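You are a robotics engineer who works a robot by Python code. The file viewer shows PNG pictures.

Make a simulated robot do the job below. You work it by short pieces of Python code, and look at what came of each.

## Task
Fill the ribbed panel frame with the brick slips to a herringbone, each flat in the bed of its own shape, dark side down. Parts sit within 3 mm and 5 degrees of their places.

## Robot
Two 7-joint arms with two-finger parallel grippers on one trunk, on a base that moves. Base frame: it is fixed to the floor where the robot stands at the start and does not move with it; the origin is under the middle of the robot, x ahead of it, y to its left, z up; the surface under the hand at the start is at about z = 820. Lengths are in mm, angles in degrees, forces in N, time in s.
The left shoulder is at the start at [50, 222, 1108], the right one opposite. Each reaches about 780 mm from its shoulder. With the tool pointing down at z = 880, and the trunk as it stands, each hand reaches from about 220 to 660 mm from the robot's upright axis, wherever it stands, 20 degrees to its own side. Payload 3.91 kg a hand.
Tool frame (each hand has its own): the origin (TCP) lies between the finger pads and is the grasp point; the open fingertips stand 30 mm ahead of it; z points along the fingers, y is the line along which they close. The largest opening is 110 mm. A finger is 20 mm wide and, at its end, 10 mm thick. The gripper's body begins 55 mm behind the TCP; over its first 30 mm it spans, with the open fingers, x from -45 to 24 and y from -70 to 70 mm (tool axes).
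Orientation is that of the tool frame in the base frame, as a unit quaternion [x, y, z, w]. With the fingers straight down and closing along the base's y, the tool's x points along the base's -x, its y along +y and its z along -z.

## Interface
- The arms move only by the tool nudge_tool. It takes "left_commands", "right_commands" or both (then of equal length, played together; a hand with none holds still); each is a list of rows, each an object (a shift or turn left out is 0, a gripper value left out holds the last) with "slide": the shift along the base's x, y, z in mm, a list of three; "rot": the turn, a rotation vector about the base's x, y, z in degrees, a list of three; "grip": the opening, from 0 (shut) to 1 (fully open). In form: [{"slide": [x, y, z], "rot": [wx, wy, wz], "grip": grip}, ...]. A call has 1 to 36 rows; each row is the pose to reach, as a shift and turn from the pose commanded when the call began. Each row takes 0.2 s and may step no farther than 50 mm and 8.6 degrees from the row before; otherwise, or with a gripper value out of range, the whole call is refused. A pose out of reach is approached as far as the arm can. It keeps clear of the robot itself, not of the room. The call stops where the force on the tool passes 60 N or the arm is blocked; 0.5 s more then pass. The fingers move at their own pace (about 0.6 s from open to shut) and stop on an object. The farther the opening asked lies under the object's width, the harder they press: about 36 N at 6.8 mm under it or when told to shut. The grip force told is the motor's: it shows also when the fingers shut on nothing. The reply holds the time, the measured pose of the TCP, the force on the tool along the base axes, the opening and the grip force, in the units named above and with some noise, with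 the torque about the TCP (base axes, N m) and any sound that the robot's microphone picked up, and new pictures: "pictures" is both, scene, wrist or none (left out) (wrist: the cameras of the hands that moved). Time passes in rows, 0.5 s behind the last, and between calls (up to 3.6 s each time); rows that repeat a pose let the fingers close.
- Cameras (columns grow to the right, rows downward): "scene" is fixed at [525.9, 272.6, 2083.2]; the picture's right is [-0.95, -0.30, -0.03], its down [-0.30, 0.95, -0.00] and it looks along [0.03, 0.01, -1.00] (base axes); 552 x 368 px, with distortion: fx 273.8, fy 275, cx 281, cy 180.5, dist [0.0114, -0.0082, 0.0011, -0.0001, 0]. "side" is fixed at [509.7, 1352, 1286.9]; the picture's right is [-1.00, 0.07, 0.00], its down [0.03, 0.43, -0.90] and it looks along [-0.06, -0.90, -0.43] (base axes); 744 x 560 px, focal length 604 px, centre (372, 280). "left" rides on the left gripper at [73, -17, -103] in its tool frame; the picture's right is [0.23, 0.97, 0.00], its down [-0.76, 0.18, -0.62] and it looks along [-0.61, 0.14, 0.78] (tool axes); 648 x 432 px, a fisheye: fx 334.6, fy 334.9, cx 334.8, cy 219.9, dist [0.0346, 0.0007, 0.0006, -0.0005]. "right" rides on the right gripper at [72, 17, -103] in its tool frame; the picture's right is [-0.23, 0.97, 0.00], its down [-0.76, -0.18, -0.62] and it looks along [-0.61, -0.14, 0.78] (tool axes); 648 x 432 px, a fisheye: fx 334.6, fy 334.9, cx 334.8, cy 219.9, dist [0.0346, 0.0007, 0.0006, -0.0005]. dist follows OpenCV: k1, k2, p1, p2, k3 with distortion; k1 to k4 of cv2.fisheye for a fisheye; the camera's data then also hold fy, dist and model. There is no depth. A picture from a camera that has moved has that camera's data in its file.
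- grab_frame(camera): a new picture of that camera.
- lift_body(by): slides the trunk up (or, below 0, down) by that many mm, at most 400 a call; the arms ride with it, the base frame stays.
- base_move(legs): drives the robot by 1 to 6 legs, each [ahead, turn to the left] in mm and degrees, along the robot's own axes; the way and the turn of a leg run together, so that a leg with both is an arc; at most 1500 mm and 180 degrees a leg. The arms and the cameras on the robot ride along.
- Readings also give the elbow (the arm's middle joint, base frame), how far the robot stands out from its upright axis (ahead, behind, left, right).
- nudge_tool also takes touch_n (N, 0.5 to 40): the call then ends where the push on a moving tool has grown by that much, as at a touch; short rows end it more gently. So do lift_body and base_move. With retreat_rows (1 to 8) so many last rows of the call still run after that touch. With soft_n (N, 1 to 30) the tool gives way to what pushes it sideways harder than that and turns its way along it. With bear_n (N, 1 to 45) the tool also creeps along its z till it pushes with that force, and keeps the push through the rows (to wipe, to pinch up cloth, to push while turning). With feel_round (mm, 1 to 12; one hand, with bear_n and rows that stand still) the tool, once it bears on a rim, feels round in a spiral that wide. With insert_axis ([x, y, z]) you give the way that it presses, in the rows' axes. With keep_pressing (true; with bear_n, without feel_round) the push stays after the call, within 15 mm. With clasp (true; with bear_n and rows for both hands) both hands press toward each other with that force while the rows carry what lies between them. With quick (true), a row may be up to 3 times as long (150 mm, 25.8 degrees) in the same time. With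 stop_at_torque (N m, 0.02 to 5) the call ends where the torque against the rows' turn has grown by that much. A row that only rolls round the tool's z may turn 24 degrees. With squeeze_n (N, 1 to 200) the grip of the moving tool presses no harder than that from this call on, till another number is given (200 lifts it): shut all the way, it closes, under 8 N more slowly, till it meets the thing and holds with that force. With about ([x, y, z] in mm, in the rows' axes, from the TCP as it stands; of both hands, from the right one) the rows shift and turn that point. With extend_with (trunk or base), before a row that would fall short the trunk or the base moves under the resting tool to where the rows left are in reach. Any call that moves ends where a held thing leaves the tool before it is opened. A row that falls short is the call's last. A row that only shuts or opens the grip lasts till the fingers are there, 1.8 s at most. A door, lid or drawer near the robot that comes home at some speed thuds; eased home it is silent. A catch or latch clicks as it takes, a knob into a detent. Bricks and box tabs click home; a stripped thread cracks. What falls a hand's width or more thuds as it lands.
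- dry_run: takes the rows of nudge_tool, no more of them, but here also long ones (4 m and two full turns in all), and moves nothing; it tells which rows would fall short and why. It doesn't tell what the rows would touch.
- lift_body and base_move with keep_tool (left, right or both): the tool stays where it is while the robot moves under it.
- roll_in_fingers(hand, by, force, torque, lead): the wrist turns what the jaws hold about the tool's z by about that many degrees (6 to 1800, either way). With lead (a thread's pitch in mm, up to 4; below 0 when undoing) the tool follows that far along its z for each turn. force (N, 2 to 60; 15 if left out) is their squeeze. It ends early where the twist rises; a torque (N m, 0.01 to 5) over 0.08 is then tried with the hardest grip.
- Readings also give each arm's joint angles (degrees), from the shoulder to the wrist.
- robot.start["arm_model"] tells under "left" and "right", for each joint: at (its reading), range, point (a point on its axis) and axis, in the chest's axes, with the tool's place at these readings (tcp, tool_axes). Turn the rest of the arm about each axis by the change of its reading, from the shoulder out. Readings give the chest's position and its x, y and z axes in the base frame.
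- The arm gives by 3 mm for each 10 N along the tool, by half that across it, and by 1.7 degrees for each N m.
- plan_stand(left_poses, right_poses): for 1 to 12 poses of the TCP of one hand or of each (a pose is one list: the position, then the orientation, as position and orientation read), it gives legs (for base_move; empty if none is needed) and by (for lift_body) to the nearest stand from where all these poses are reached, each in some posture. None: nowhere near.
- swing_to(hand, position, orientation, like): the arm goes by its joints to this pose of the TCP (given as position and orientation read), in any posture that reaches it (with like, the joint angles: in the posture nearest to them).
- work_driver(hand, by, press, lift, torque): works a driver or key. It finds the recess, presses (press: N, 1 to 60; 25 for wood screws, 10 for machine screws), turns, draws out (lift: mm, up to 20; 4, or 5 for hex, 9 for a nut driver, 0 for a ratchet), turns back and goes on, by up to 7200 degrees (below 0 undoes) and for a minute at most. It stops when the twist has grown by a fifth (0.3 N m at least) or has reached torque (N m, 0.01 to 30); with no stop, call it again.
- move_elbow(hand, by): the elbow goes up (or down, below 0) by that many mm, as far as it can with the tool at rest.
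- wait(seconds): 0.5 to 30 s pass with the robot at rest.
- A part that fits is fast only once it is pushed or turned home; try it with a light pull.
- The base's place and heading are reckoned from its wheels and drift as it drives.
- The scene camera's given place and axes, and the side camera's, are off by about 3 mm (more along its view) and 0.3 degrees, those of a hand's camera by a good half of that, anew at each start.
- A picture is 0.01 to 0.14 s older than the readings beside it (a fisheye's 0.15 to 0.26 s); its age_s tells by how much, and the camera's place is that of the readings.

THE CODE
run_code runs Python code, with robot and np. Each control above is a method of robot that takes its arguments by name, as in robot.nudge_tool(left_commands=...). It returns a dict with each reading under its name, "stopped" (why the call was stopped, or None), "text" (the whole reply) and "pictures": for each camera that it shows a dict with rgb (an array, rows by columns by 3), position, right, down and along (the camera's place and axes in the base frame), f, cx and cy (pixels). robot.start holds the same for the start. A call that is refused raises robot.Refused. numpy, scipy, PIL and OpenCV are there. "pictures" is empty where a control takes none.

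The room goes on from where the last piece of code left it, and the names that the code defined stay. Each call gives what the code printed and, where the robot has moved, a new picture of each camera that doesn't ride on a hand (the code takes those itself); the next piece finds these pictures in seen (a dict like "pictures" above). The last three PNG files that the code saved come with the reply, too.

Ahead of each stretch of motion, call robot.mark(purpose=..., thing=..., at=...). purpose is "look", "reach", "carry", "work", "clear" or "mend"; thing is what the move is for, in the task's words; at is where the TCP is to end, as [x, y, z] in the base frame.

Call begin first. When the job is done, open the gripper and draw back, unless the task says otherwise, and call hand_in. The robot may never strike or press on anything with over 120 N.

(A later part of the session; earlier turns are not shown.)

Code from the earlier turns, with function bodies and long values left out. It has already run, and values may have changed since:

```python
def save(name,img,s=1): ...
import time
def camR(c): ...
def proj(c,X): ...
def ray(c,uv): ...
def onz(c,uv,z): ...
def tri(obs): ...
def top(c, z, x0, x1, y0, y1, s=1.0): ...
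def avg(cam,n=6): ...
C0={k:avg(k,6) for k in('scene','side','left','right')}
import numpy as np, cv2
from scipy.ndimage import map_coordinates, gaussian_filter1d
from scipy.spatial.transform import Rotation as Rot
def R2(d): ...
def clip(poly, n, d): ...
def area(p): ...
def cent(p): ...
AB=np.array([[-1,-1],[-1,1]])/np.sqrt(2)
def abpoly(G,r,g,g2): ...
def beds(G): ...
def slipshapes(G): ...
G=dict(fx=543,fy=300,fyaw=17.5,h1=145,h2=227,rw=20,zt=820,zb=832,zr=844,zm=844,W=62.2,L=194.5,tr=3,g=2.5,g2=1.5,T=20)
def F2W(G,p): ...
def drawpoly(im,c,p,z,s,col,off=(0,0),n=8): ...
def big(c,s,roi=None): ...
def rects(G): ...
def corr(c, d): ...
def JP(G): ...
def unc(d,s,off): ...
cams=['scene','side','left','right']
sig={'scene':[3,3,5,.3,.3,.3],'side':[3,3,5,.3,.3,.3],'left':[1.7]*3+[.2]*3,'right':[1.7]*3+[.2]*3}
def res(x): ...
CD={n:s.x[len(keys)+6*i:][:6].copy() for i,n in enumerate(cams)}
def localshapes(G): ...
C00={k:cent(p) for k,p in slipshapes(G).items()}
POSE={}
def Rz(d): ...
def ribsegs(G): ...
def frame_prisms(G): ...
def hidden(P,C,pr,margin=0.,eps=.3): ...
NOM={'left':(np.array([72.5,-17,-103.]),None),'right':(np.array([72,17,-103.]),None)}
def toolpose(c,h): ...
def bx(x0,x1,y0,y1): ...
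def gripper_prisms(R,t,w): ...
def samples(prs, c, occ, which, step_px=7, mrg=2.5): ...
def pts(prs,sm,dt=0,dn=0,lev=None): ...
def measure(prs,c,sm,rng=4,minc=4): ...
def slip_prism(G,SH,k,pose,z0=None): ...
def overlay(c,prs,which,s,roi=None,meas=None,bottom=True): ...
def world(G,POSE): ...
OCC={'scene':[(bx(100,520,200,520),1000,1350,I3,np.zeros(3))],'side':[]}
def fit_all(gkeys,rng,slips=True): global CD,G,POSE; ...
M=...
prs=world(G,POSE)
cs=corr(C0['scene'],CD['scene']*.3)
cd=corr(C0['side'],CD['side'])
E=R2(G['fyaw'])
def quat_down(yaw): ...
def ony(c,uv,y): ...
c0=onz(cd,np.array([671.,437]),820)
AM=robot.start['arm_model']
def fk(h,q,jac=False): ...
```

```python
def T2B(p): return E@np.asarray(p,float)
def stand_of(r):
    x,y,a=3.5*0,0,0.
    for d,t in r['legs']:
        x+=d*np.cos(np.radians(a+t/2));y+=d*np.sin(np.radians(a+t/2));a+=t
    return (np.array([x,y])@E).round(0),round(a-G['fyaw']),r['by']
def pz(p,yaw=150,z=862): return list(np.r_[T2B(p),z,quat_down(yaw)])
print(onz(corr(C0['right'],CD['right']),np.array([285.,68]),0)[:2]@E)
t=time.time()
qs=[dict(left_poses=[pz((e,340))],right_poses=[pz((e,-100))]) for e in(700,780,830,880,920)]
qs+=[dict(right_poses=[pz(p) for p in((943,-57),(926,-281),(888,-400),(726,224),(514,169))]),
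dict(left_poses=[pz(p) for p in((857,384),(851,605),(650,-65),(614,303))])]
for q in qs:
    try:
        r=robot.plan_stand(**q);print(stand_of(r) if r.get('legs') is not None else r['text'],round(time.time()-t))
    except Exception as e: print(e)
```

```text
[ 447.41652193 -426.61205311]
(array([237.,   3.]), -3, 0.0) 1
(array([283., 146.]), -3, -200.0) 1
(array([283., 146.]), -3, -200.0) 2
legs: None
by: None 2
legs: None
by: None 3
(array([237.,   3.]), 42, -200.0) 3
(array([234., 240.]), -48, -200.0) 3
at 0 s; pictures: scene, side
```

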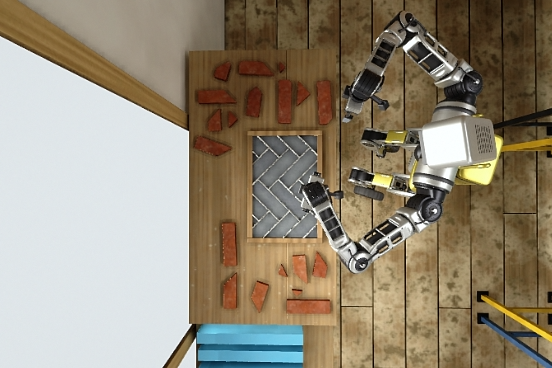

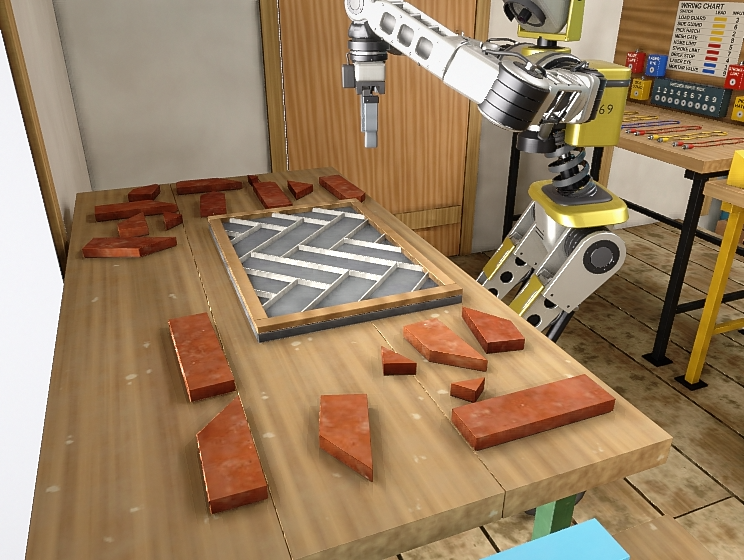

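```python
save('o1.png',big(C0['side'],5,(430,400,744,560)))
sho={'left':np.array([50,222.]),'right':np.array([50,-222.])}
def dists(st,h,ks):
    s=np.array(st[:2])+R2(st[2])@sho[h]
    return {k:(int(np.linalg.norm(POSE[k][:2]@E-s)),int(np.linalg.norm(F2W(G,C00[k])@E-s))) for k in ks}
LG=['A0','C0','D0','B2','D-1','A2','C-2','B0'];RG=[k for k in POSE if k not in LG]
for st in((0,0,-17.65),(150,50,0),(200,100,0),(237,200,-35),(237,140,-35),(237,20,38),(237,60,40),(250,60,35)):
    print(st,'\n  L',dists(st,'left',LG),'\n  R',dists(st,'right',RG))
```

```text
(0, 0, -17.65) 
  L {'A0': (765, 541), 'C0': (841, 510), 'D0': (731, 514), 'B2': (590, 362), 'D-1': (509, 595), 'A2': (441, 394), 'C-2': (592, 633), 'B0': (602, 473)} 
  R {'A-1': (977, 765), 'B-2': (943, 871), 'C2': (869, 749), 'B1': (946, 664), 'D-2': (924, 763), 'C1': (786, 758), 'C-1': (764, 890), 'A-2': (666, 794), 'B-1': (447, 810), 'D1': (553, 530), 'A1': (626, 623)}
(150, 50, 0) 
  L {'A0': (666, 490), 'C0': (730, 415), 'D0': (619, 492), 'B2': (479, 304), 'D-1': (396, 562), 'A2': (327, 349), 'C-2': (478, 543), 'B0': (490, 397)} 
  R {'A-1': (751, 540), 'B-2': (721, 658), 'C2': (648, 576), 'B1': (733, 463), 'D-2': (725, 537), 'C1': (594, 574), 'C-1': (550, 686), 'A-2': (484, 568), 'B-1': (241, 596), 'D1': (351, 304), 'A1': (414, 404)}
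(200, 100, 0) 
  L {'A0': (610, 474), 'C0': (663, 364), 'D0': (550, 495), 'B2': (411, 289), 'D-1': (327, 556), 'A2': (257, 342), 'C-2': (408, 495), 'B0': (420, 365)} 
  R {'A-1': (696, 476), 'B-2': (673, 588), 'C2': (601, 508), 'B1': (694, 393), 'D-2': (696, 479), 'C1': (572, 505), 'C-1': (511, 615), 'A-2': (470, 507), 'B-1': (221, 526), 'D1': (327, 243), 'A1': (381, 336)}
(237, 200, -35) 
  L {'A0': (452, 385), 'C0': (511, 214), 'D0': (405, 445), 'B2': (262, 226), 'D-1': (184, 484), 'A2': (138, 287), 'C-2': (284, 346), 'B0': (320, 248)} 
  R {'A-1': (793, 553), 'B-2': (787, 621), 'C2': (718, 475), 'B1': (820, 405), 'D-2': (834, 576), 'C1': (715, 487), 'C-1': (641, 629), 'A-2': (618, 593), 'B-1': (368, 562), 'D1': (472, 344), 'A1': (518, 395)}
(237, 140, -35) 
  L {'A0': (460, 339), 'C0': (543, 209), 'D0': (445, 389), 'B2': (301, 170), 'D-1': (231, 433), 'A2': (196, 230), 'C-2': (336, 338), 'B0': (378, 212)} 
  R {'A-1': (792, 560), 'B-2': (777, 646), 'C2': (706, 520), 'B1': (803, 435), 'D-2': (807, 574), 'C1': (684, 527), 'C-1': (621, 661), 'A-2': (581, 596), 'B-1': (332, 585), 'D1': (439, 338), 'A1': (492, 408)}
(237, 20, 38) 
  L {'A0': (734, 526), 'C0': (805, 480), 'D0': (694, 509), 'B2': (554, 344), 'D-1': (472, 587), 'A2': (403, 381), 'C-2': (554, 606), 'B0': (563, 450)} 
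  R {'A-1': (534, 325), 'B-2': (511, 467), 'C2': (438, 460), 'B1': (536, 310), 'D-2': (549, 319), 'C1': (437, 441), 'C-1': (355, 510), 'A-2': (355, 351), 'B-1': (131, 407), 'D1': (205, 89), 'A1': (235, 211)}
(237, 60, 40) 
  L {'A0': (734, 547), 'C0': (795, 483), 'D0': (681, 537), 'B2': (543, 362), 'D-1': (459, 612), 'A2': (387, 403), 'C-2': (536, 611), 'B0': (541, 462)} 
  R {'A-1': (525, 303), 'B-2': (512, 431), 'C2': (442, 414), 'B1': (546, 265), 'D-2': (570, 307), 'C1': (465, 395), 'C-1': (370, 470), 'A-2': (391, 333), 'B-1': (177, 369), 'D1': (242, 70), 'A1': (260, 174)}
(250, 60, 35) 
  L {'A0': (702, 522), 'C0': (764, 451), 'D0': (650, 518), 'B2': (511, 336), 'D-1': (428, 591), 'A2': (357, 380), 'C-2': (507, 580), 'B0': (514, 433)} 
  R {'A-1': (525, 308), 'B-2': (509, 441), 'C2': (438, 429), 'B1': (541, 279), 'D-2': (561, 308), 'C1': (454, 409), 'C-1': (363, 482), 'A-2': (378, 337), 'B-1': (162, 380), 'D1': (229, 72), 'A1': (250, 184)}
at 0 s; pictures: o1.png
```

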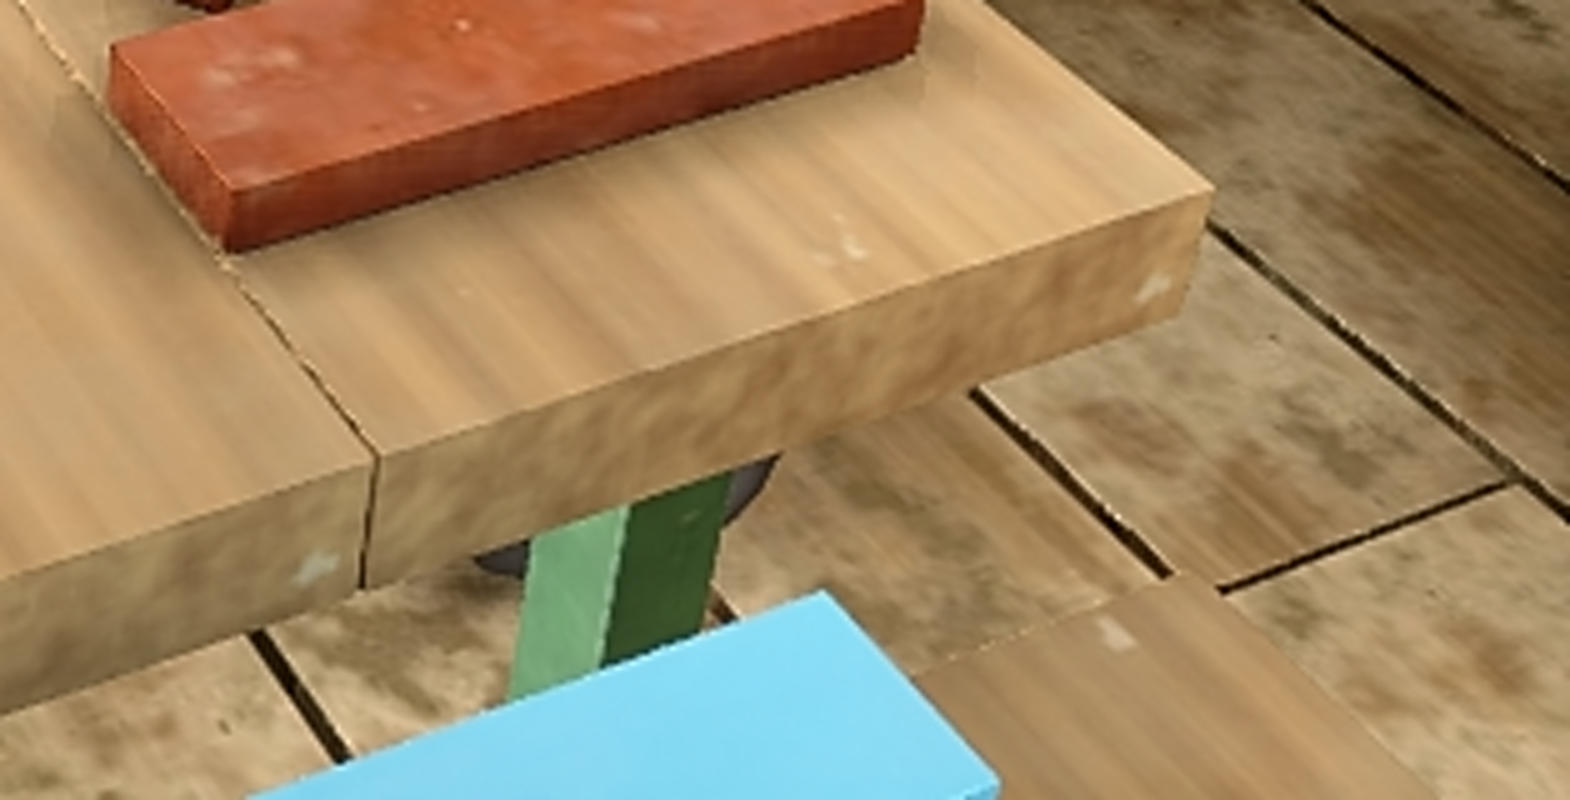

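```python
def wrap(a): return (a+180)%360-180
def Rtool(phi):
    c,s=np.cos(np.radians(phi)),np.sin(np.radians(phi));return np.array([[c,s,0],[s,-c,0],[0,0,-1.]]).T
def graspdef(G,k):
    p=localshapes(G)[k];e=np.roll(p,-1,0)-p;Ln=np.linalg.norm(e,axis=1);c=cent(p)
    if len(p)==3: i=np.argmax(Ln);u=e[i]/Ln[i]
    else: u=AB[0] if k[0] in'AC' else AB[1]
    n=np.array([-u[1],u[0]]);s=p@n;w=s.max()-s.min();t=c@u
    if len(p)>3:
        lo=max((p@u)[np.abs(s-v)<.01].min() for v in(s.max(),s.min()));hi=min((p@u)[np.abs(s-v)<.01].max() for v in(s.max(),s.min()))
        t=np.clip(t,lo+12,hi-12)
    return u*t+n*(s.max()+s.min())/2,np.degrees(np.arctan2(u[1],u[0])),w,t-c@u
for k in POSE: print(k,[np.round(x,1) for x in graspdef(G,k)])
def foot(k,s,op=3.,th=10.5,hw=10.5):
    gp,al,w,_=graspdef(G,k);y=sorted([s*w/2,s*(w/2+th+op)]);return bx(-hw,hw,*y)@R2(al).T+gp
def overl(a,b):
    for i in range(len(b)):
        e=b[(i+1)%len(b)]-b[i];n=np.array([e[1],-e[0]]);a=clip(a,n,n@b[i])
        if len(a)<3:return False
    return abs(area(a))>.01
SS=slipshapes(G)
NB={k:[j for j in SS if j!=k and any(overl(foot(k,s)+C00[k],SS[j]) for s in(1,-1))] for k in SS}
print(NB)
SH=localshapes(G)
for k in POSE:
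    bad=[j for j in POSE if j!=k and any(overl(foot(k,s,op=13)@R2(POSE[k][2]).T+POSE[k][:2],SH[j]@R2(POSE[j][2]).T+POSE[j][:2]) for s in(1,-1))]
    if bad: print('pick crowded',k,bad)
def forearm(h,p):
    d=np.array(p[:2])-sho[h];r=min(np.linalg.norm(d),586);half=np.degrees(np.arccos(r/587))
    return np.degrees(np.arctan2(d[1],d[0]))+(-1 if h=='left' else 1)*half*.9
def torobot(st,p,phi):  # st in table coords
    return R2(-st[2])@(np.asarray(p)@E-st[:2]),phi-G['fyaw']-st[2]
def options(st,h,k,bed):
    st=np.array(st,float);gp,al,w,_=graspdef(G,k);gb,alb,_,_=graspdef(G,bed)
    p0,f0=torobot(st,R2(POSE[k][2])@gp+POSE[k][:2],POSE[k][2]+al);p1,f1=torobot(st,F2W(G,gb+C00[bed]),G['fyaw']+alb)
    out=[]
    for a in(0,180):
        for b in((0,180) if k in('A0','B0') else (0,)):
            h0,h1=forearm(h,p0),forearm(h,p1);q0,q1=wrap(f0+a-h0),wrap(f1+a+b-h1)
            out.append(dict(p0=p0,p1=p1,f0=h0+q0,f1=h1+q1,q0=q0,q1=q1,a=a,b=b))
    return out
PL=[((0,0,-17.65),[('right','D1','D1'),('left','A2','A2'),('left','D-1','D0')]),
((262,85,36),[('right',k,k) for k in('A-1','B-2','C2','B1','D-2','C1','C-1','A-2')]+[('left','B2','B2'),('left','B0','B0')]),
((262,85,-18),[('left','A0','A0'),('left','A0','B0'),('left','C0','C0'),('left','D0','D-1'),('left','C-2','C-2'),('left','B0','B0'),('left','B0','A0'),('right','A1','A1'),('right','B-1','B-1'),('right','A-2','A-2')])]
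for st,L_ in PL:
    print(st)
    for h,k,b in L_:
        o=options(st,h,k,b);print(' ',h,k,b,o[0]['p0'].round(),o[0]['p1'].round(),[int(np.linalg.norm(o[0][x]-sho[h])) for x in('p0','p1')],[(int(x['f0']),int(x['f1']),'q',int(x['q0']),int(x['q1'])) for x in o])
```

```text
A0 [array([-1.1, -0.6]), np.float64(-135.0), np.float64(56.3), np.float64(0.0)]
C0 [array([-2.4,  2.2]), np.float64(-135.0), np.float64(56.3), np.float64(0.0)]
D0 [array([-3., -3.]), np.float64(135.0), np.float64(56.3), np.float64(0.0)]
B2 [array([ 4.5, -0.4]), np.float64(-90.0), np.float64(31.0), np.float64(0.0)]
D-1 [array([-3.4, -3. ]), np.float64(135.0), np.float64(56.3), np.float64(0.0)]
A2 [array([-1.7,  3. ]), np.float64(-135.0), np.float64(56.3), np.float64(-1.7)]
C-2 [array([-4.1,  0.1]), np.float64(90.0), np.float64(24.4), np.float64(0.0)]
B0 [array([-0.9, -0.1]), np.float64(135.0), np.float64(56.3), np.float64(0.0)]
A-1 [array([ 1.1, -1. ]), np.float64(-135.0), np.float64(56.3), np.float64(0.0)]
B-2 [array([-2.3,  6.4]), np.float64(135.0), np.float64(56.3), np.float64(6.6)]
C2 [array([-5.2,  5.4]), np.float64(45.0), np.float64(37.4), np.float64(0.0)]
B1 [array([-2. , -1.4]), np.float64(135.0), np.float64(56.3), np.float64(0.0)]
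D-2 [array([-1.5,  3.4]), np.float64(135.0), np.float64(56.3), np.float64(4.3)]
C1 [array([-2.3,  2.3]), np.float64(-135.0), np.float64(56.3), np.float64(0.0)]
C-1 [array([-0.7,  1.4]), np.float64(-135.0), np.float64(56.3), np.float64(0.0)]
A-2 [array([-4.1, -0.9]), np.float64(90.0), np.float64(24.4), np.float64(0.0)]
B-1 [array([-0.4, -0.2]), np.float64(135.0), np.float64(56.3), np.float64(0.0)]
D1 [array([-7.6, -7.7]), np.float64(135.0), np.float64(54.5), np.float64(0.0)]
A1 [array([-0.9, -0.5]), np.float64(-135.0), np.float64(56.3), np.float64(0.0)]
{'B-2': ['B-1', 'C-2'], 'B-1': ['B-2', 'B0'], 'B0': ['B-1', 'B1'], 'B1': ['B0', 'B2'], 'B2': ['B1', 'A2'], 'A-2': ['A-1', 'D-2'], 'A-1': ['A-2', 'A0'], 'A0': ['A-1', 'A1'], 'A1': ['A0', 'A2'], 'A2': ['B2', 'A1'], 'C-2': ['B-2', 'C-1'], 'C-1': ['B-2', 'C-2', 'C0'], 'C0': ['B-1', 'C-1', 'C1'], 'C1': ['C0', 'C2'], 'C2': ['C1'], 'D-2': ['A-2', 'D-1'], 'D-1': ['A-1', 'D0'], 'D0': ['A0', 'D1'], 'D1': ['D0']}
pick crowded C-2 ['B0']
(0, 0, -17.65)
  right D1 D1 [ 583. -122.] [484.  66.] [542, 520] [(104, 152, 'q', 73, 94), (-75, -27, 'q', -106, -85)]
  left A2 A2 [278. 599.] [442. 227.] [440, 392] [(-83, -117, 'q', -104, -74), (96, 62, 'q', 75, 105)]
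  left D-1 D0 [367. 626.] [550. 104.] [512, 513] [(-67, -207, 'q', -93, -168), (112, -27, 'q', 86, 11)]
(262, 85, 36)
  right A-1 A-1 [ 469. -514.] [ 322. -310.] [510, 285] [(-55, 189, 'q', -46, 152), (124, 9, 'q', 133, -27)]
  right B-2 B-2 [ 389. -592.] [ 459. -153.] [501, 414] [(57, 99, 'q', 76, 48), (-122, -81, 'q', -103, -131)]
  right C2 C2 [ 312. -555.] [321.  79.] [423, 404] [(55, 9, 'q', 68, -80), (-124, 189, 'q', -111, 99)]
  right B1 B1 [ 320. -688.] [251. -80.] [538, 246] [(-215, 99, 'q', -176, 5), (-35, -81, 'q', 3, -174)]
  right D-2 D-2 [ 225. -760.] [ 292. -383.] [565, 290] [(35, 99, 'q', 93, 78), (-144, -81, 'q', -86, -101)]
  right C1 C1 [  99. -686.] [339.  26.] [466, 380] [(-39, 189, 'q', 10, 103), (-219, 9, 'q', -169, -76)]
  right C-1 C-1 [ 191. -559.] [479. -82.] [365, 451] [(46, 189, 'q', 67, 135), (-133, 9, 'q', -112, -44)]
  right A-2 A-2 [  -7. -612.] [ 333. -354.] [393, 312] [(54, 53, 'q', 109, 26), (-125, -126, 'q', -70, -153)]
  left B2 B2 [540. 131.] [204. -85.] [498, 343] [(-100, -126, 'q', -61, -13), (79, 53, 'q', 118, 166)]
  left B0 B0 [531. 325.] [ 321. -111.] [492, 429] [(-35, -261, 'q', -18, -171), (-35, -80, 'q', -18, 8), (144, -80, 'q', 161, 8), (144, -261, 'q', 161, -171)]
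(262, 85, -18)
  left A0 A0 [473. 467.] [366.  74.] [489, 348] [(-69, -116, 'q', -69, -43), (-69, 63, 'q', -69, 136), (110, 63, 'q', 110, 136), (110, -116, 'q', 110, -43)]
  left A0 B0 [473. 467.] [279. 195.] [489, 230] [(-69, -207, 'q', -69, -140), (-69, -27, 'q', -69, 39), (110, -27, 'q', 110, 39), (110, -207, 'q', 110, -140)]
  left C0 C0 [402. 678.] [265. 317.] [575, 234] [(108, -117, 'q', 65, -81), (-71, 63, 'q', -114, 98)]
  left D0 D-1 [276. 640.] [413. -27.] [475, 440] [(-90, -207, 'q', -119, -135), (89, -26, 'q', 60, 44)]
  left C-2 C-2 [117. 580.] [395. 331.] [364, 361] [(12, 107, 'q', -20, 137), (192, -72, 'q', 159, -42)]
  left B0 B0 [ 50. 621.] [279. 195.] [398, 230] [(18, -207, 'q', -29, -140), (18, -27, 'q', -29, 39), (198, -27, 'q', 150, 39), (198, -207, 'q', 150, -140)]
  left B0 A0 [ 50. 621.] [366.  74.] [398, 348] [(18, -116, 'q', -29, -43), (18, 63, 'q', -29, 136), (198, 63, 'q', 150, 136), (198, -116, 'q', 150, -43)]
  right A1 A1 [ 433. -222.] [279.  46.] [383, 353] [(-73, 243, 'q', -117, 145), (106, 63, 'q', 62, -34)]
  right B-1 B-1 [ 262. -273.] [364. 224.] [218, 545] [(-68, 153, 'q', -116, 78), (111, -27, 'q', 63, -101)]
  right A-2 A-2 [ 491. -365.] [482.  61.] [463, 516] [(108, 108, 'q', 92, 49), (-71, -72, 'q', -87, -130)]
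at 0 s; pictures: none, as the robot has not moved
```

```python
ST0={'left':(np.array([441.4,286.1,1075.4]),-180.),'right':(np.array([400.7,-55.4,1112.]),180.)}
def dry(h,wps,start=None):
    p0,f0=start or ST0[h];rows=[];pp,ff=p0,f0
    for p,f in wps:
        n=int(np.ceil(max(abs(f-ff)/90,1e-6)))
        for i in range(1,n+1): rows.append(dict(slide=list(map(float,pp+(np.array(p)-pp)*i/n-p0)),rot=[0,0,float(ff+(f-ff)*i/n-f0)]))
        pp,ff=np.array(p),f
    try: return len(rows),robot.dry_run(**{h+'_commands':rows})['text']
    except robot.Refused as e: return 'REF',str(e)
sel=[(0,'right','D1','D1',0),(0,'left','A2','A2',0),(0,'left','D-1','D0',1),(1,'right','A-1','A-1',1),(1,'right','B-2','B-2',0),(1,'right','C2','C2',0),(1,'right','B1','B1',0),(1,'right','B1','B1',1),(1,'right','D-2','D-2',0),(1,'right','C1','C1',0),(1,'right','C-1','C-1',0),(1,'right','A-2','A-2',0),(1,'left','B2','B2',0),(1,'left','B0','B0',1),
(2,'left','A0','A0',0),(2,'left','C0','C0',0),(2,'left','D0','D-1',1),(2,'left','C-2','C-2',0),(2,'left','B0','B0',1),(2,'right','A1','A1',1),(2,'right','B-1','B-1',1),(2,'right','A-2','A-2',0)]
t=time.time()
for s,h,k,b,i in sel:
    o=options(PL[s][0],h,k,b)[i]
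    w=[(np.r_[o['p0'],925],o['f0']),(np.r_[o['p0'],862],o['f0']),(np.r_[o['p0'],925],o['f0']),(np.r_[o['p1'],925],o['f1']),(np.r_[o['p1'],877],o['f1'])]
    print(s,h,k,i,dry(h,w),round(time.time()-t))
```

```text
0 right D1 0 (5, 'every row is in reach') 0
0 left A2 0 (6, 'every row is in reach') 1
0 left D-1 1 (9, 'every row is in reach') 1
1 right A-1 1 (6, 'every row is in reach') 1
1 right B-2 0 (6, 'every row is in reach') 2
1 right C2 0 (6, 'every row is in reach') 2
1 right B1 0 (12, 'right hand would fall short: row 5, 11, 12 (row 5: joint 7 at its end (1 is at the shoulder); short by 25.0 mm and 16.0 degrees; another posture of the arm reaches the last pose; with extend_with the robot looks for a place from which the rows are in reach)') 3
1 right B1 1 (7, 'right hand would fall short: row 6 (row 6: joint 4 at its end (1 is at the shoulder); short by 153.0 mm and 12.0 degrees; another posture of the arm reaches the last pose; with extend_with the robot looks for a place from which the rows are in reach)') 4
1 right D-2 0 (6, 'every row is in reach') 4
1 right C1 0 (9, 'right hand would fall short: row 7, 8 (row 7: joint 4 at its end (1 is at the shoulder); short by 176.0 mm and 53.0 degrees; another posture of the arm reaches the last pose; with extend_with the robot looks for a place from which the rows are in reach)') 6
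1 right C-1 0 (7, 'every row is in reach') 6
1 right A-2 0 (6, 'right hand would fall short: row 1, 2, 3, 4 (row 1: joint 4 at its end (1 is at the shoulder); short by 43.0 mm and 7.0 degrees; another posture of the arm reaches the last pose; with extend_with the robot looks for a place from which the rows are in reach)') 7
1 left B2 0 (5, 'left hand would fall short: row 4, 5 (row 4: the arm would meet the other arm; short by 261.0 mm and 17.0 degrees; another posture of the arm reaches the last pose; with extend_with the robot looks for a place from which the rows are in reach)') 8
1 left B0 1 (6, 'left hand would fall short: row 5, 6 (row 5: the arm would meet the other arm; short by 182.0 mm and 18.0 degrees; another posture of the arm reaches the last pose; with extend_with the robot looks for a place from which the rows are in reach)') 9
2 left A0 0 (6, 'every row is in reach') 9
2 left C0 0 (10, 'every row is in reach') 10
2 left D0 1 (8, 'left hand would fall short: row 7, 8 (row 7: the arm would meet the other arm; short by 81.0 mm and 14.0 degrees; the last pose is in reach with the trunk moved by 50.0 mm; with extend_with the robot looks for a place from which the rows are in reach)') 12
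2 left C-2 0 (8, 'every row is in reach') 12
2 left B0 1 (7, 'left hand would fall short: row 6, 7 (row 6: joint 4 at its end (1 is at the shoulder); short by 243.0 mm and 23.0 degrees; another posture of the arm reaches the last pose; with extend_with the robot looks for a place from which the rows are in reach)') 14
2 right A1 1 (5, 'every row is in reach') 14
2 right B-1 1 (6, 'right hand would fall short: row 1, 5, 6 (row 1: joint 4 at its end (1 is at the shoulder); short by 8.0 mm and 2.0 degrees; no clear posture reaches the last pose from here; it does with the tool turned by [13.0, -7.0, 0.0] degrees about the base axes; with extend_with the robot looks for a place from which the rows are in reach)') 15
2 right A-2 0 (5, 'every row is in reach') 15
at 0 s; pictures: scene, side
```

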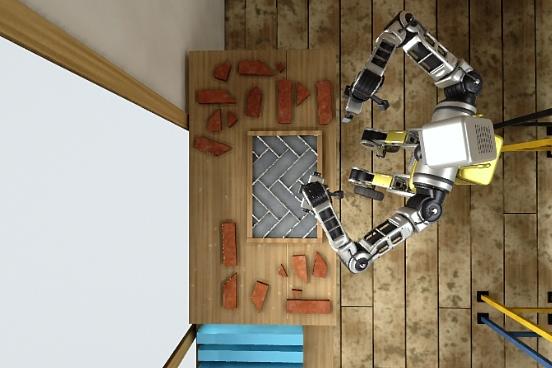

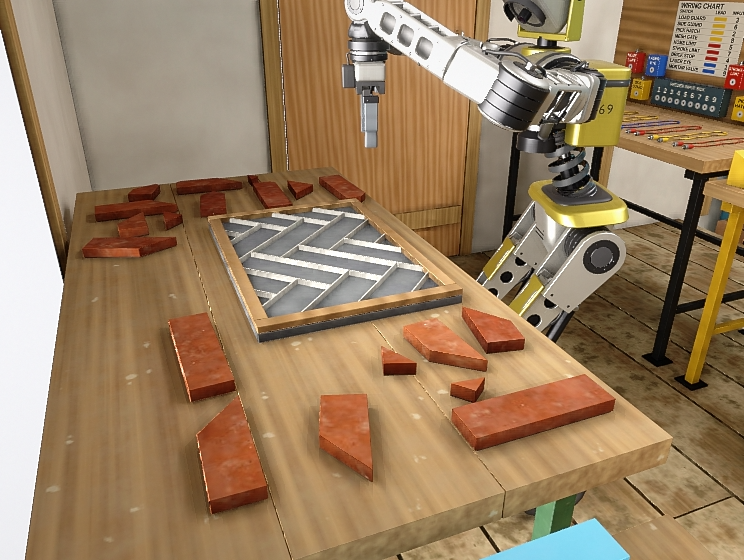

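```python
def fingerview(c,h,w,d=None,s=9):
    R,t=toolpose(c,h);cc=corr(c,d) if d is not None else c;ims=[]
    for sg in(1,-1):
        X=np.array([[10,sg*w/2,30],[-10,sg*w/2,30],[-10,sg*w/2,-10],[10,sg*w/2,-10]])@R.T+t
        u=proj(c,X[:2].mean(0)).astype(int);roi=(u[0]-45,u[1]-40,u[0]+45,u[1]+60)
        im=big(c,s,roi);im=(255*(im/255.)**.6).astype(np.uint8)
        drawpoly(im,cc,X,0,s,(0,255,0),roi[:2])
        drawpoly(im,cc,np.array([[10,sg*w/2,30],[10,sg*(w/2+10),30],[10,sg*(w/2+10),10],[10,sg*w/2,10]])@R.T+t,0,s,(255,0,0),roi[:2]);ims.append(im);print(h,sg,roi)
    return np.hstack(ims)
save('o1.png',fingerview(C0['left'],'left',110));save('o2.png',fingerview(C0['right'],'right',110))
```

```text
left 1 (np.int64(399), np.int64(149), np.int64(489), np.int64(249))
left -1 (np.int64(171), np.int64(103), np.int64(261), np.int64(203))
right 1 (np.int64(408), np.int64(102), np.int64(498), np.int64(202))
right -1 (np.int64(179), np.int64(149), np.int64(269), np.int64(249))
at 0 s; pictures: o1.png, o2.png
```

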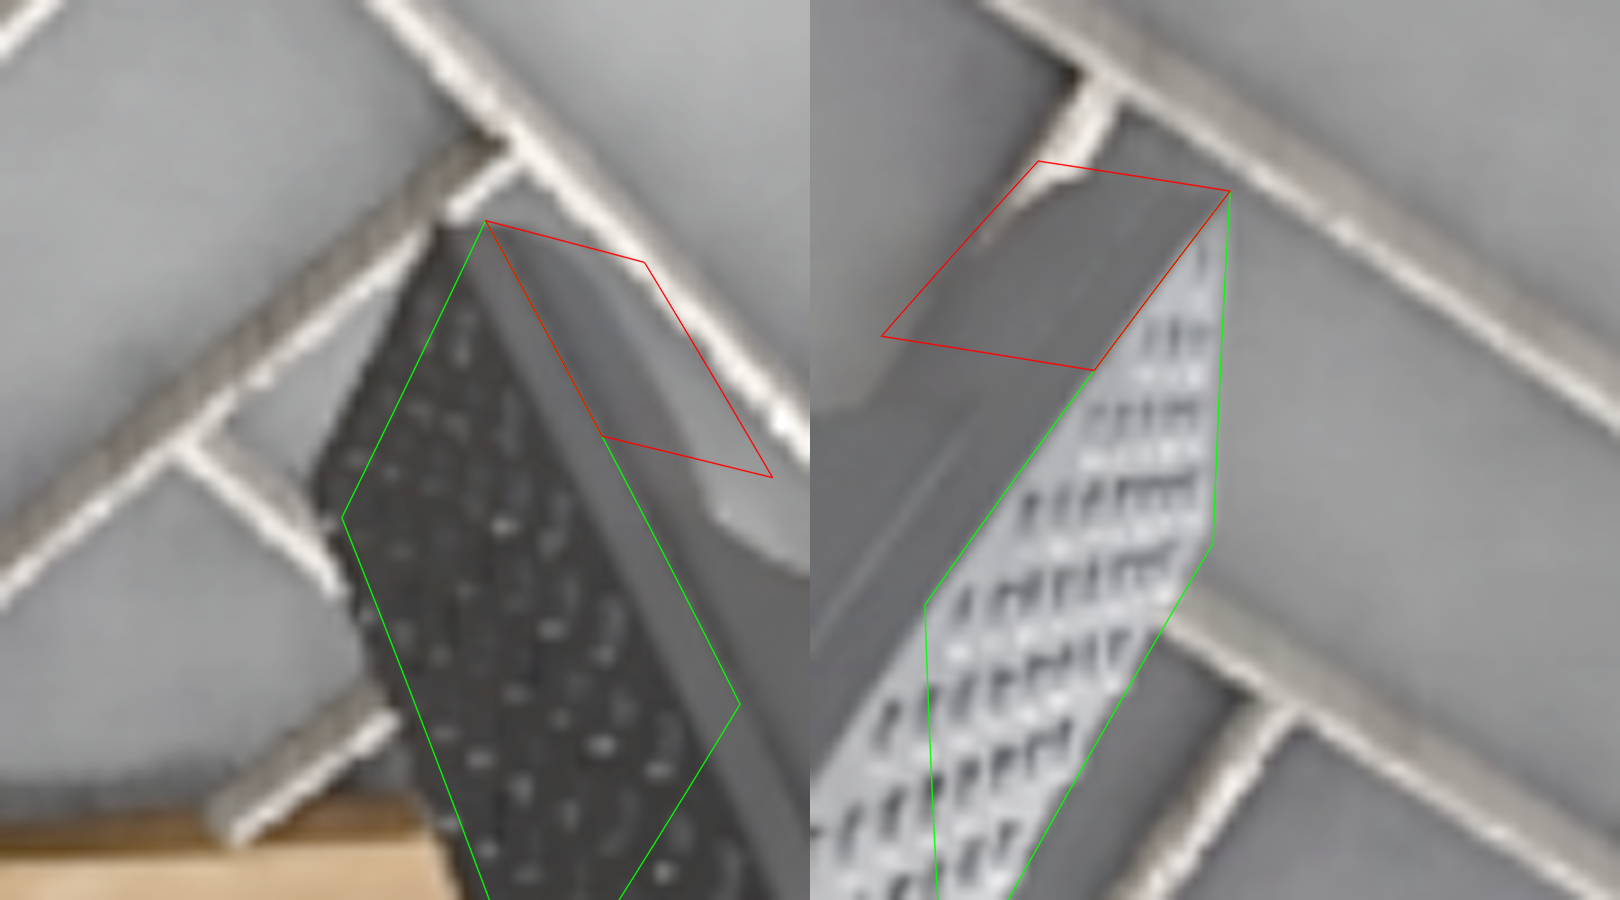

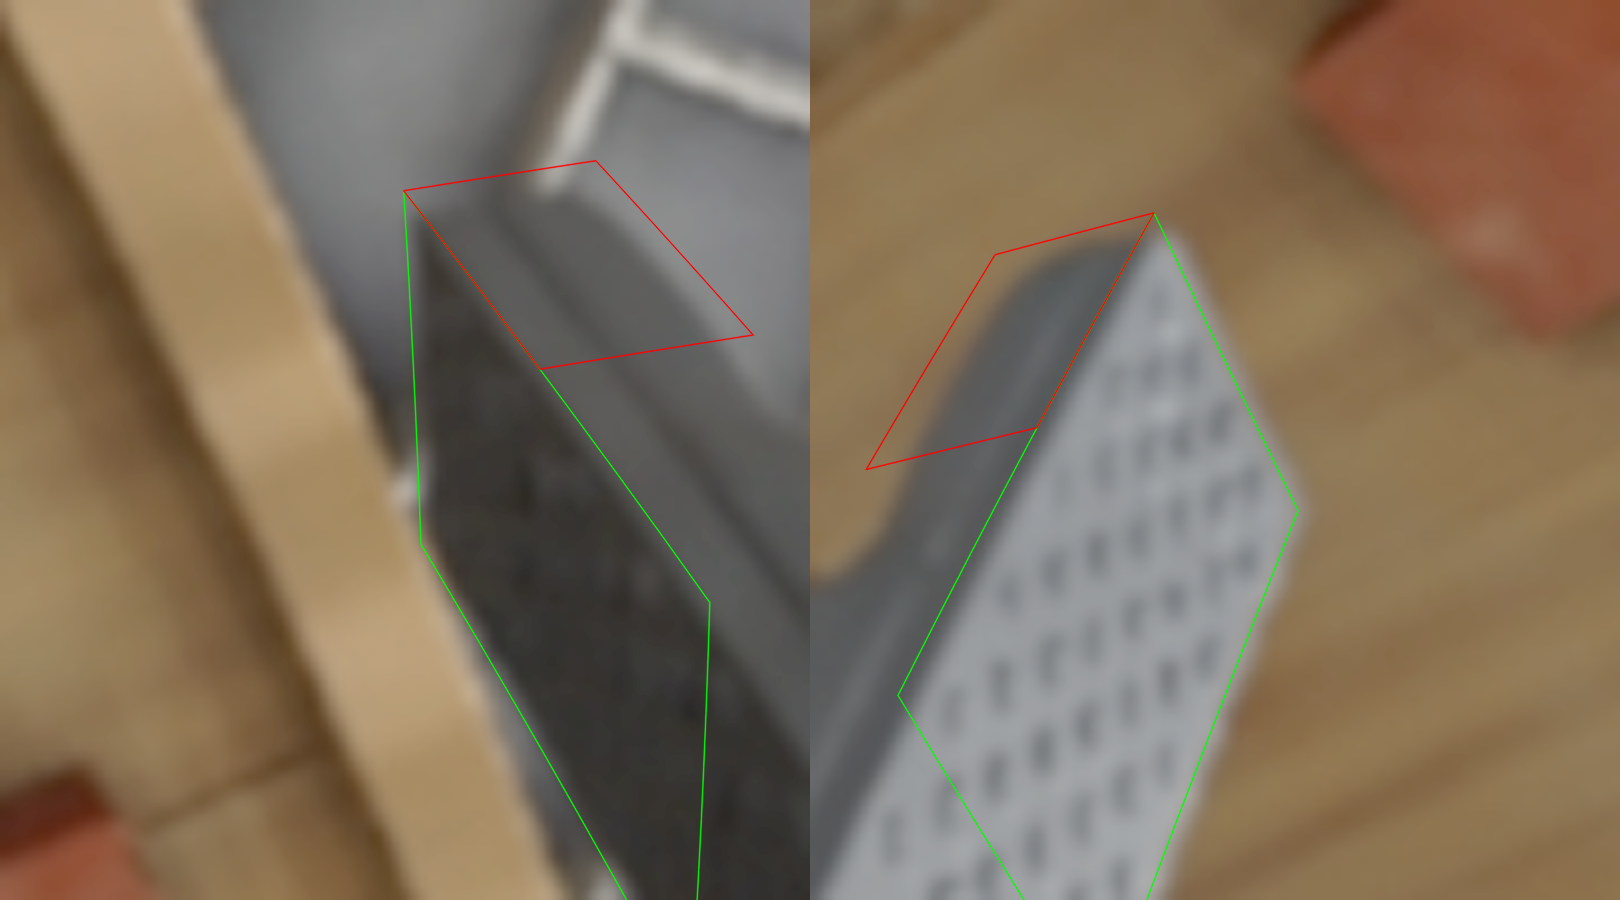

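```python
GK=['fx','fy','fyaw','h1','h2','rw','zt','zb','zr','zm','W','L','tr','g','g2','T','o1','o2']
PAR={k:float(G[k]) for k in GK};PRI={k:(PAR[k],10.) for k in GK};PRI['zt']=(820,1.5);PRI['tr']=(3,.3)
def addp(pre,vals,sigs,means=None):
    for i,(v,s) in enumerate(zip(vals,sigs)): PAR['%s_%d'%(pre,i)]=float(v);PRI['%s_%d'%(pre,i)]=(float(v if means is None else means[i]),float(s))
def pn(pre,n): return ['%s_%d'%(pre,i) for i in range(n)]
def pv(P,pre,n): return np.array([P['%s_%d'%(pre,i)] for i in range(n)])
for n in cams: addp('cam'+n,np.zeros(6) if n in('left','right') else CD[n]*.7,sig[n],np.zeros(6))
addp('ep0',[0,0,0],[1e-3]*3);EP=0
STATE={}
for k in POSE: addp('t'+k,np.r_[POSE[k],0,0,0],[10,10,10,1e-3,1e-3,1e-3]);STATE[k]=('table','t'+k,k)
_gc={}
def geo(P):
    key=tuple(P[k] for k in GK)
    if key not in _gc:
        if len(_gc)>200:_gc.clear()
        g={k:P[k] for k in GK};_gc[key]=(g,localshapes(g),frame_prisms(g))
    return _gc[key]
def rv(v): return cv2.Rodrigues(np.radians(np.asarray(v,float)))[0]
def Rz(d):
    R=np.eye(3);R[:2,:2]=R2(d);return R
FL=np.diag([1.,-1,-1]);PIV=np.array([540.,300,0])
def ep2w(P,ep,R,t):
    e=pv(P,'ep%d'%ep,3);Q=Rz(e[2]);return Q@R,Q@(t-PIV)+PIV+np.r_[e[:2],0]
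def pictool(pic,P):
    R,t=ep2w(P,pic['ep'],*pic['tool']);d=pv(P,pic['id'],6);return rv(d[3:])@R,t+d[:3]
def slipRT(P,st,tool=None):
    v=pv(P,st[1],6);R=rv([v[4],v[5],0])@Rz(v[2])
    if st[0] in('table','bed'): return R,np.array([v[0],v[1],P['zt' if st[0]=='table' else 'zb']+v[3]])
    U=tool[0]@FL;return U@R,U@np.array([v[0],v[1],v[3]])+tool[1]
def build(pic,P):
    g,SH,fp=geo(P);prs=dict(fp);n=pic['cam'];tool=None
    if n in NOM:
        tool=R,t=pictool(pic,P);c=dict(pic['c']);c['position']=t+R@NOM[n][0];c['right'],c['down'],c['along']=NOM[n][1]@R.T
        w=P[pic['id']+'_6'];prs['padP']=(bx(-10,10,-28,30),0,0,R@np.array([[1,0,0],[0,0,1],[0,-1,0.]]).T,t+R[:,1]*w/2);prs['padM']=prs['padP'][:4]+(t-R[:,1]*w/2,)
    else: c=pic['c']
    c=corr(c,pv(P,'cam'+n,6))
    for k,st in pic['state'].items():
        if st[0] in('table','bed') or st[0]==n: prs[k]=(SH[st[2]],0,g['T'])+slipRT(P,st,tool)
    return c,prs,tool
def pack(sm):
    gr={}
    for j,s in enumerate(sm): gr.setdefault(s[0],[]).append(j)
    return len(sm),[(nm,np.array(js),np.array([sm[j][1] for j in js]),np.array([sm[j][3] for j in js])[:,None],np.array([sm[j][2] for j in js])) for nm,js in gr.items()]
def ptsp(prs,pk):
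    P=np.empty((pk[0],3))
    for nm,js,i,tt,lv in pk[1]:
        poly,z0,z1,R,t=prs[nm];p=poly[i%len(poly)];q=poly[(i+1)%len(poly)];xy=p+(q-p)*tt
        P[js]=xy@R[:,:2].T+np.where(lv==1,z1,z0)[:,None]*R[:,2]+t
    return P
def measure(prs,c,sm,rng=4,minc=4):
    if not sm: return [],np.zeros((0,2)),np.zeros((0,2)),np.zeros(0)
    uv=proj(c,pts(prs,sm));d=proj(c,pts(prs,sm,dt=.5))-uv;d/=np.linalg.norm(d,axis=1)[:,None];n=np.c_[d[:,1],-d[:,0]]
    dn=proj(c,pts(prs,sm,dn=.5))-uv;n*=np.sign((n*dn).sum(1))[:,None]
    sep=np.abs(((proj(c,pts(prs,sm,lev=1))-proj(c,pts(prs,sm,lev=0)))*n).sum(1))
    st=.25;rng=np.ceil(rng*4)/4;ss=np.arange(-rng-4,rng+4.01,st);al=np.arange(-3,3.1,1.)
    g=uv[:,None,None,:]+ss[None,:,None,None]*n[:,None,None,:]+al[None,None,:,None]*d[:,None,None,:]
    img=c['rgb'].astype(np.float32)
    pr=np.stack([map_coordinates(img[...,k],[g[...,1],g[...,0]],order=1,mode='nearest').mean(2) for k in range(3)],-1)
    gr=gaussian_filter1d(pr,.7/st,axis=1,order=1)/st
    keep=[];off=[];wt=[];rd=lambda x:(x[0]-x[1])/(x[0]+x[1]+4);m3=int(3/st)
    for j,s in enumerate(sm):
        nm,kind=s[0],s[4];G_=gr[j];w=1.
        if kind!='sil' and sep[j]<2.2:
            if kind=='crease':continue
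            w=.5
        if nm[:3]=='rib':
            sc=-G_.mean(1);th=6
            if kind=='bot':w*=.5
        elif nm[:3]=='rim':
            if kind=='sil': sc=-(G_[:,0]*1.0-G_[:,2]*.5)
            elif kind=='crease': sc=-G_[:,0]
            else: continue
            th=5
        elif nm[:3]=='pad': sc=np.sqrt((G_**2).mean(1));th=2.5;w=.5
        elif kind=='crease': sc=np.abs(G_[:,0]*.7+G_[:,1]*.3);th=3.5;w*=.7
        else:
            o=pr[j,-m3:].mean(0);kk=np.clip((o[0]+2)/(o[1]+2),.9,1.55);sc=-(G_[:,0]-kk*G_[:,1]);th=3
            if kind=='bot':w*=.6
        r=rng if kind=='sil' else min(rng,max(1.2,sep[j]*.5))
        ww=np.where(np.abs(ss)<=r+.01,np.exp(-.5*(ss/(1.5*rng))**2),0)
        pk=np.zeros(len(ss),bool);pk[1:-1]=(sc[1:-1]>=sc[:-2])&(sc[1:-1]>sc[2:])
        v=sc*ww*pk;k=np.argmax(v)
        if v[k]<=0 or sc[k]<th: continue
        a,b,cc=sc[k-1],sc[k],sc[k+1];o=ss[k]+st*.5*(a-cc)/(a-2*b+cc-1e-9)
        ci=pr[j,k-m3];co=pr[j,k+m3]
        if nm[0] in'ABCD':
            if rd(ci)<.2: continue
            if kind!='crease' and (rd(ci)-rd(co)<.06 or rd(co)>.3): continue
            if kind=='crease' and rd(co)<.2: continue
        elif nm[:3]=='rib':
            if rd(pr[j,k-4])>.15: continue
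        keep.append(j);off.append(o);wt.append(w*min(1,sc[k]/(2.5*th)))
    keep=np.array(keep,int);off=np.array(off)
    return [sm[j] for j in keep],uv[keep]+n[keep]*off[:,None],n[keep],np.array(wt)
def remeasure(pic,rng,only=None):
    c,prs,tool=build(pic,PAR);n=pic['cam'];solid={k:v for k,v in prs.items() if k[:3]!='pad'}
    occ=list(pic.get('occ',[]))
    if tool: occ+=gripper_prisms(*tool,PAR[pic['id']+'_6'])
    which=[k for k in solid if not(n=='scene' and k[:3]=='rib') and (only is None or only(k))]
    if tool: which=[k for k in which if np.linalg.norm(solid[k][0]@solid[k][3][:2,:2].T+solid[k][4][:2]-c['position'][:2],axis=1).min()<420]
    sm=samples(solid,c,occ,which,step_px=7 if tool else 4)
    if tool:
        ps=[(p,i,1,t,'sil') for p in('padP','padM') for i,ts in((2,np.linspace(.15,.85,5)),(1,np.linspace(.35,.95,8)),(3,np.linspace(.05,.5,6))) for t in ts]
        X=pts(prs,ps);ok=np.ones(len(ps),bool)
        for k,st in pic['state'].items():
            if k in prs and np.linalg.norm(prs[k][4]-tool[1])<130: ok&=~hidden(X,c['position'],prs[k],2.5)
        ok&=~hidden(X,c['position'],occ[-7],2)
        if only is None or only('pad'): sm+=[s for s,o in zip(ps,ok) if o]
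    sm,uv,nn,w=measure(prs,c,sm,rng*(1 if tool else .6))
    pic['M']=(sm,uv,nn,w,pack(sm))
def picres(pic,P):
    c,prs,_=build(pic,P);sm,uv,nn,w,pk=pic['M']
    return ((proj(c,ptsp(prs,pk))-uv)*nn).sum(1)*w
def deps(pic):
    d=GK+pn('cam'+pic['cam'],6)
    if pic['cam'] in NOM: d=d+pn(pic['id'],7)+pn('ep%d'%pic['ep'],3)
    for nm,*_ in pic['M'][4][1]:
        if nm in pic['state']: d=d+pn(pic['state'][nm][1],6)
    return d
def solve(pics,free,sc=1.,iters=2):
    pics=[p for p in pics if len(p['M'][0])]
    free=[f for f in dict.fromkeys(free) if PRI[f][1]>2e-3];ix={f:i for i,f in enumerate(free)};N=len(free)
    for it in range(iters):
        blocks=[]
        for pic in pics:
            r=picres(pic,PAR);ds=[f for f in deps(pic) if f in ix];Jm=np.zeros((len(r),len(ds)))
            for j,f in enumerate(ds):
                v=PAR[f];PAR[f]=v+1e-3;Jm[:,j]=(picres(pic,PAR)-r)/1e-3;PAR[f]=v
            blocks.append((r,Jm,np.array([ix[f] for f in ds],int),pic.get('s',.8)))
        x=np.array([PAR[f] for f in free]);mu=np.array([PRI[f][0] for f in free]);sg=np.array([PRI[f][1] for f in free]);dx=np.zeros(N)
        for k in range(8):
            H=np.diag(1/sg**2);b=(x-mu)/sg**2
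            for r,Jm,ii,s in blocks:
                w=1/(1+((r+Jm@dx[ii])/(sc*(3 if k==0 else .7)))**2)/s**2
                H[np.ix_(ii,ii)]+=Jm.T@(Jm*w[:,None]);b[ii]+=Jm.T@(w*r)
            dx=-np.linalg.solve(H,b)
        for f,v in zip(free,x+dx): PAR[f]=float(v)
        if np.abs(dx).max()<.25: break
    return dict(zip(free,np.sqrt(np.diag(np.linalg.inv(H)))))
PICS=[]
def addpic(cam,c,w=None,**kw):
    pic=dict(id='p%d'%len(PICS),cam=cam,c=c,ep=EP,state=dict(STATE),**kw)
    if cam in NOM: pic['tool']=toolpose(c,cam);addp(pic['id'],[0]*6+[w],[.35]*3+[.06]*3+[.4])
    PICS.append(pic);return pic
def show(pic,name='o1.png',s=2,roi=None,gamma=.8,dots=True):
    c,prs,_=build(pic,PAR);c=dict(c);c['rgb']=(255*(c['rgb']/255.)**gamma).astype(np.uint8)
    seen_={n for n,*_ in pic['M'][4][1]}
    save(name,overlay(c,prs,[k for k in prs if k in seen_],s,roi,pic['M'][1] if dots else None,bottom=False))
addpic('scene',C0['scene'],occ=OCC['scene']);addpic('side',C0['side'],s=1.);addpic('left',C0['left'],110.);addpic('right',C0['right'],110.)
def allfree(pics): return [f for p in pics for f in deps(p)]
def rep(sd,keys): print({k:(round(PAR[k],2),round(float(sd.get(k,0)),2)) for k in keys})
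def stats(pics): print([(p['id'],p['cam'],len(p['M'][0]),round(float(np.median(np.abs(picres(p,PAR)/p['M'][3]))),2)) for p in pics if len(p['M'][0])])
t=time.time()
for rng in(6,4,2.5):
    for p in PICS: remeasure(p,rng)
    sd=solve(PICS,allfree(PICS),sc=max(1,rng/3))
print(time.time()-t);stats(PICS);rep(sd,GK)
for n in cams: print(n,pv(PAR,'cam'+n,6).round(2),[round(float(sd[f]),2) for f in pn('cam'+n,6)])
print(PAR['p2_6'],PAR['p3_6'])
show(PICS[2],'o1.png',2.5,(0,0,648,320));show(PICS[3],'o2.png',2.5,(0,0,648,320))
```

```text
10.400367498397827
[('p0', 'scene', 319, 0.2), ('p1', 'side', 2219, 0.15), ('p2', 'left', 859, 0.19), ('p3', 'right', 413, 0.24)]
{'fx': (540.28, 0.59), 'fy': (302.2, 0.48), 'fyaw': (17.6, 0.08), 'h1': (147.33, 0.29), 'h2': (229.46, 0.4), 'rw': (21.9, 0.15), 'zt': (818.75, 0.84), 'zb': (832.92, 0.86), 'zr': (841.85, 0.81), 'zm': (844.36, 0.8), 'W': (64.88, 0.13), 'L': (201.8, 0.36), 'tr': (3.7, 0.09), 'g': (4.1, 0.1), 'g2': (1.35, 0.27), 'T': (18.0, 0.24), 'o1': (74.77, 0.21), 'o2': (12.02, 0.16)}
scene [ 0.48 -0.22  7.16 -0.04  0.17  0.14] [2.64, 2.52, 2.01, 0.11, 0.12, 0.09]
side [-0.8   2.52 -1.27 -0.13  0.14  0.09] [1.67, 1.05, 2.18, 0.03, 0.08, 0.05]
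left [ 1.02  0.41 -3.81 -0.3   0.1   0.07] [0.29, 0.43, 0.54, 0.09, 0.09, 0.08]
right [-0.5  -0.5  -0.61 -0.05  0.05 -0.05] [0.33, 0.49, 0.57, 0.11, 0.1, 0.08]
110.11893742278107 109.95845426205409
at 0 s; pictures: o1.png, o2.png
```

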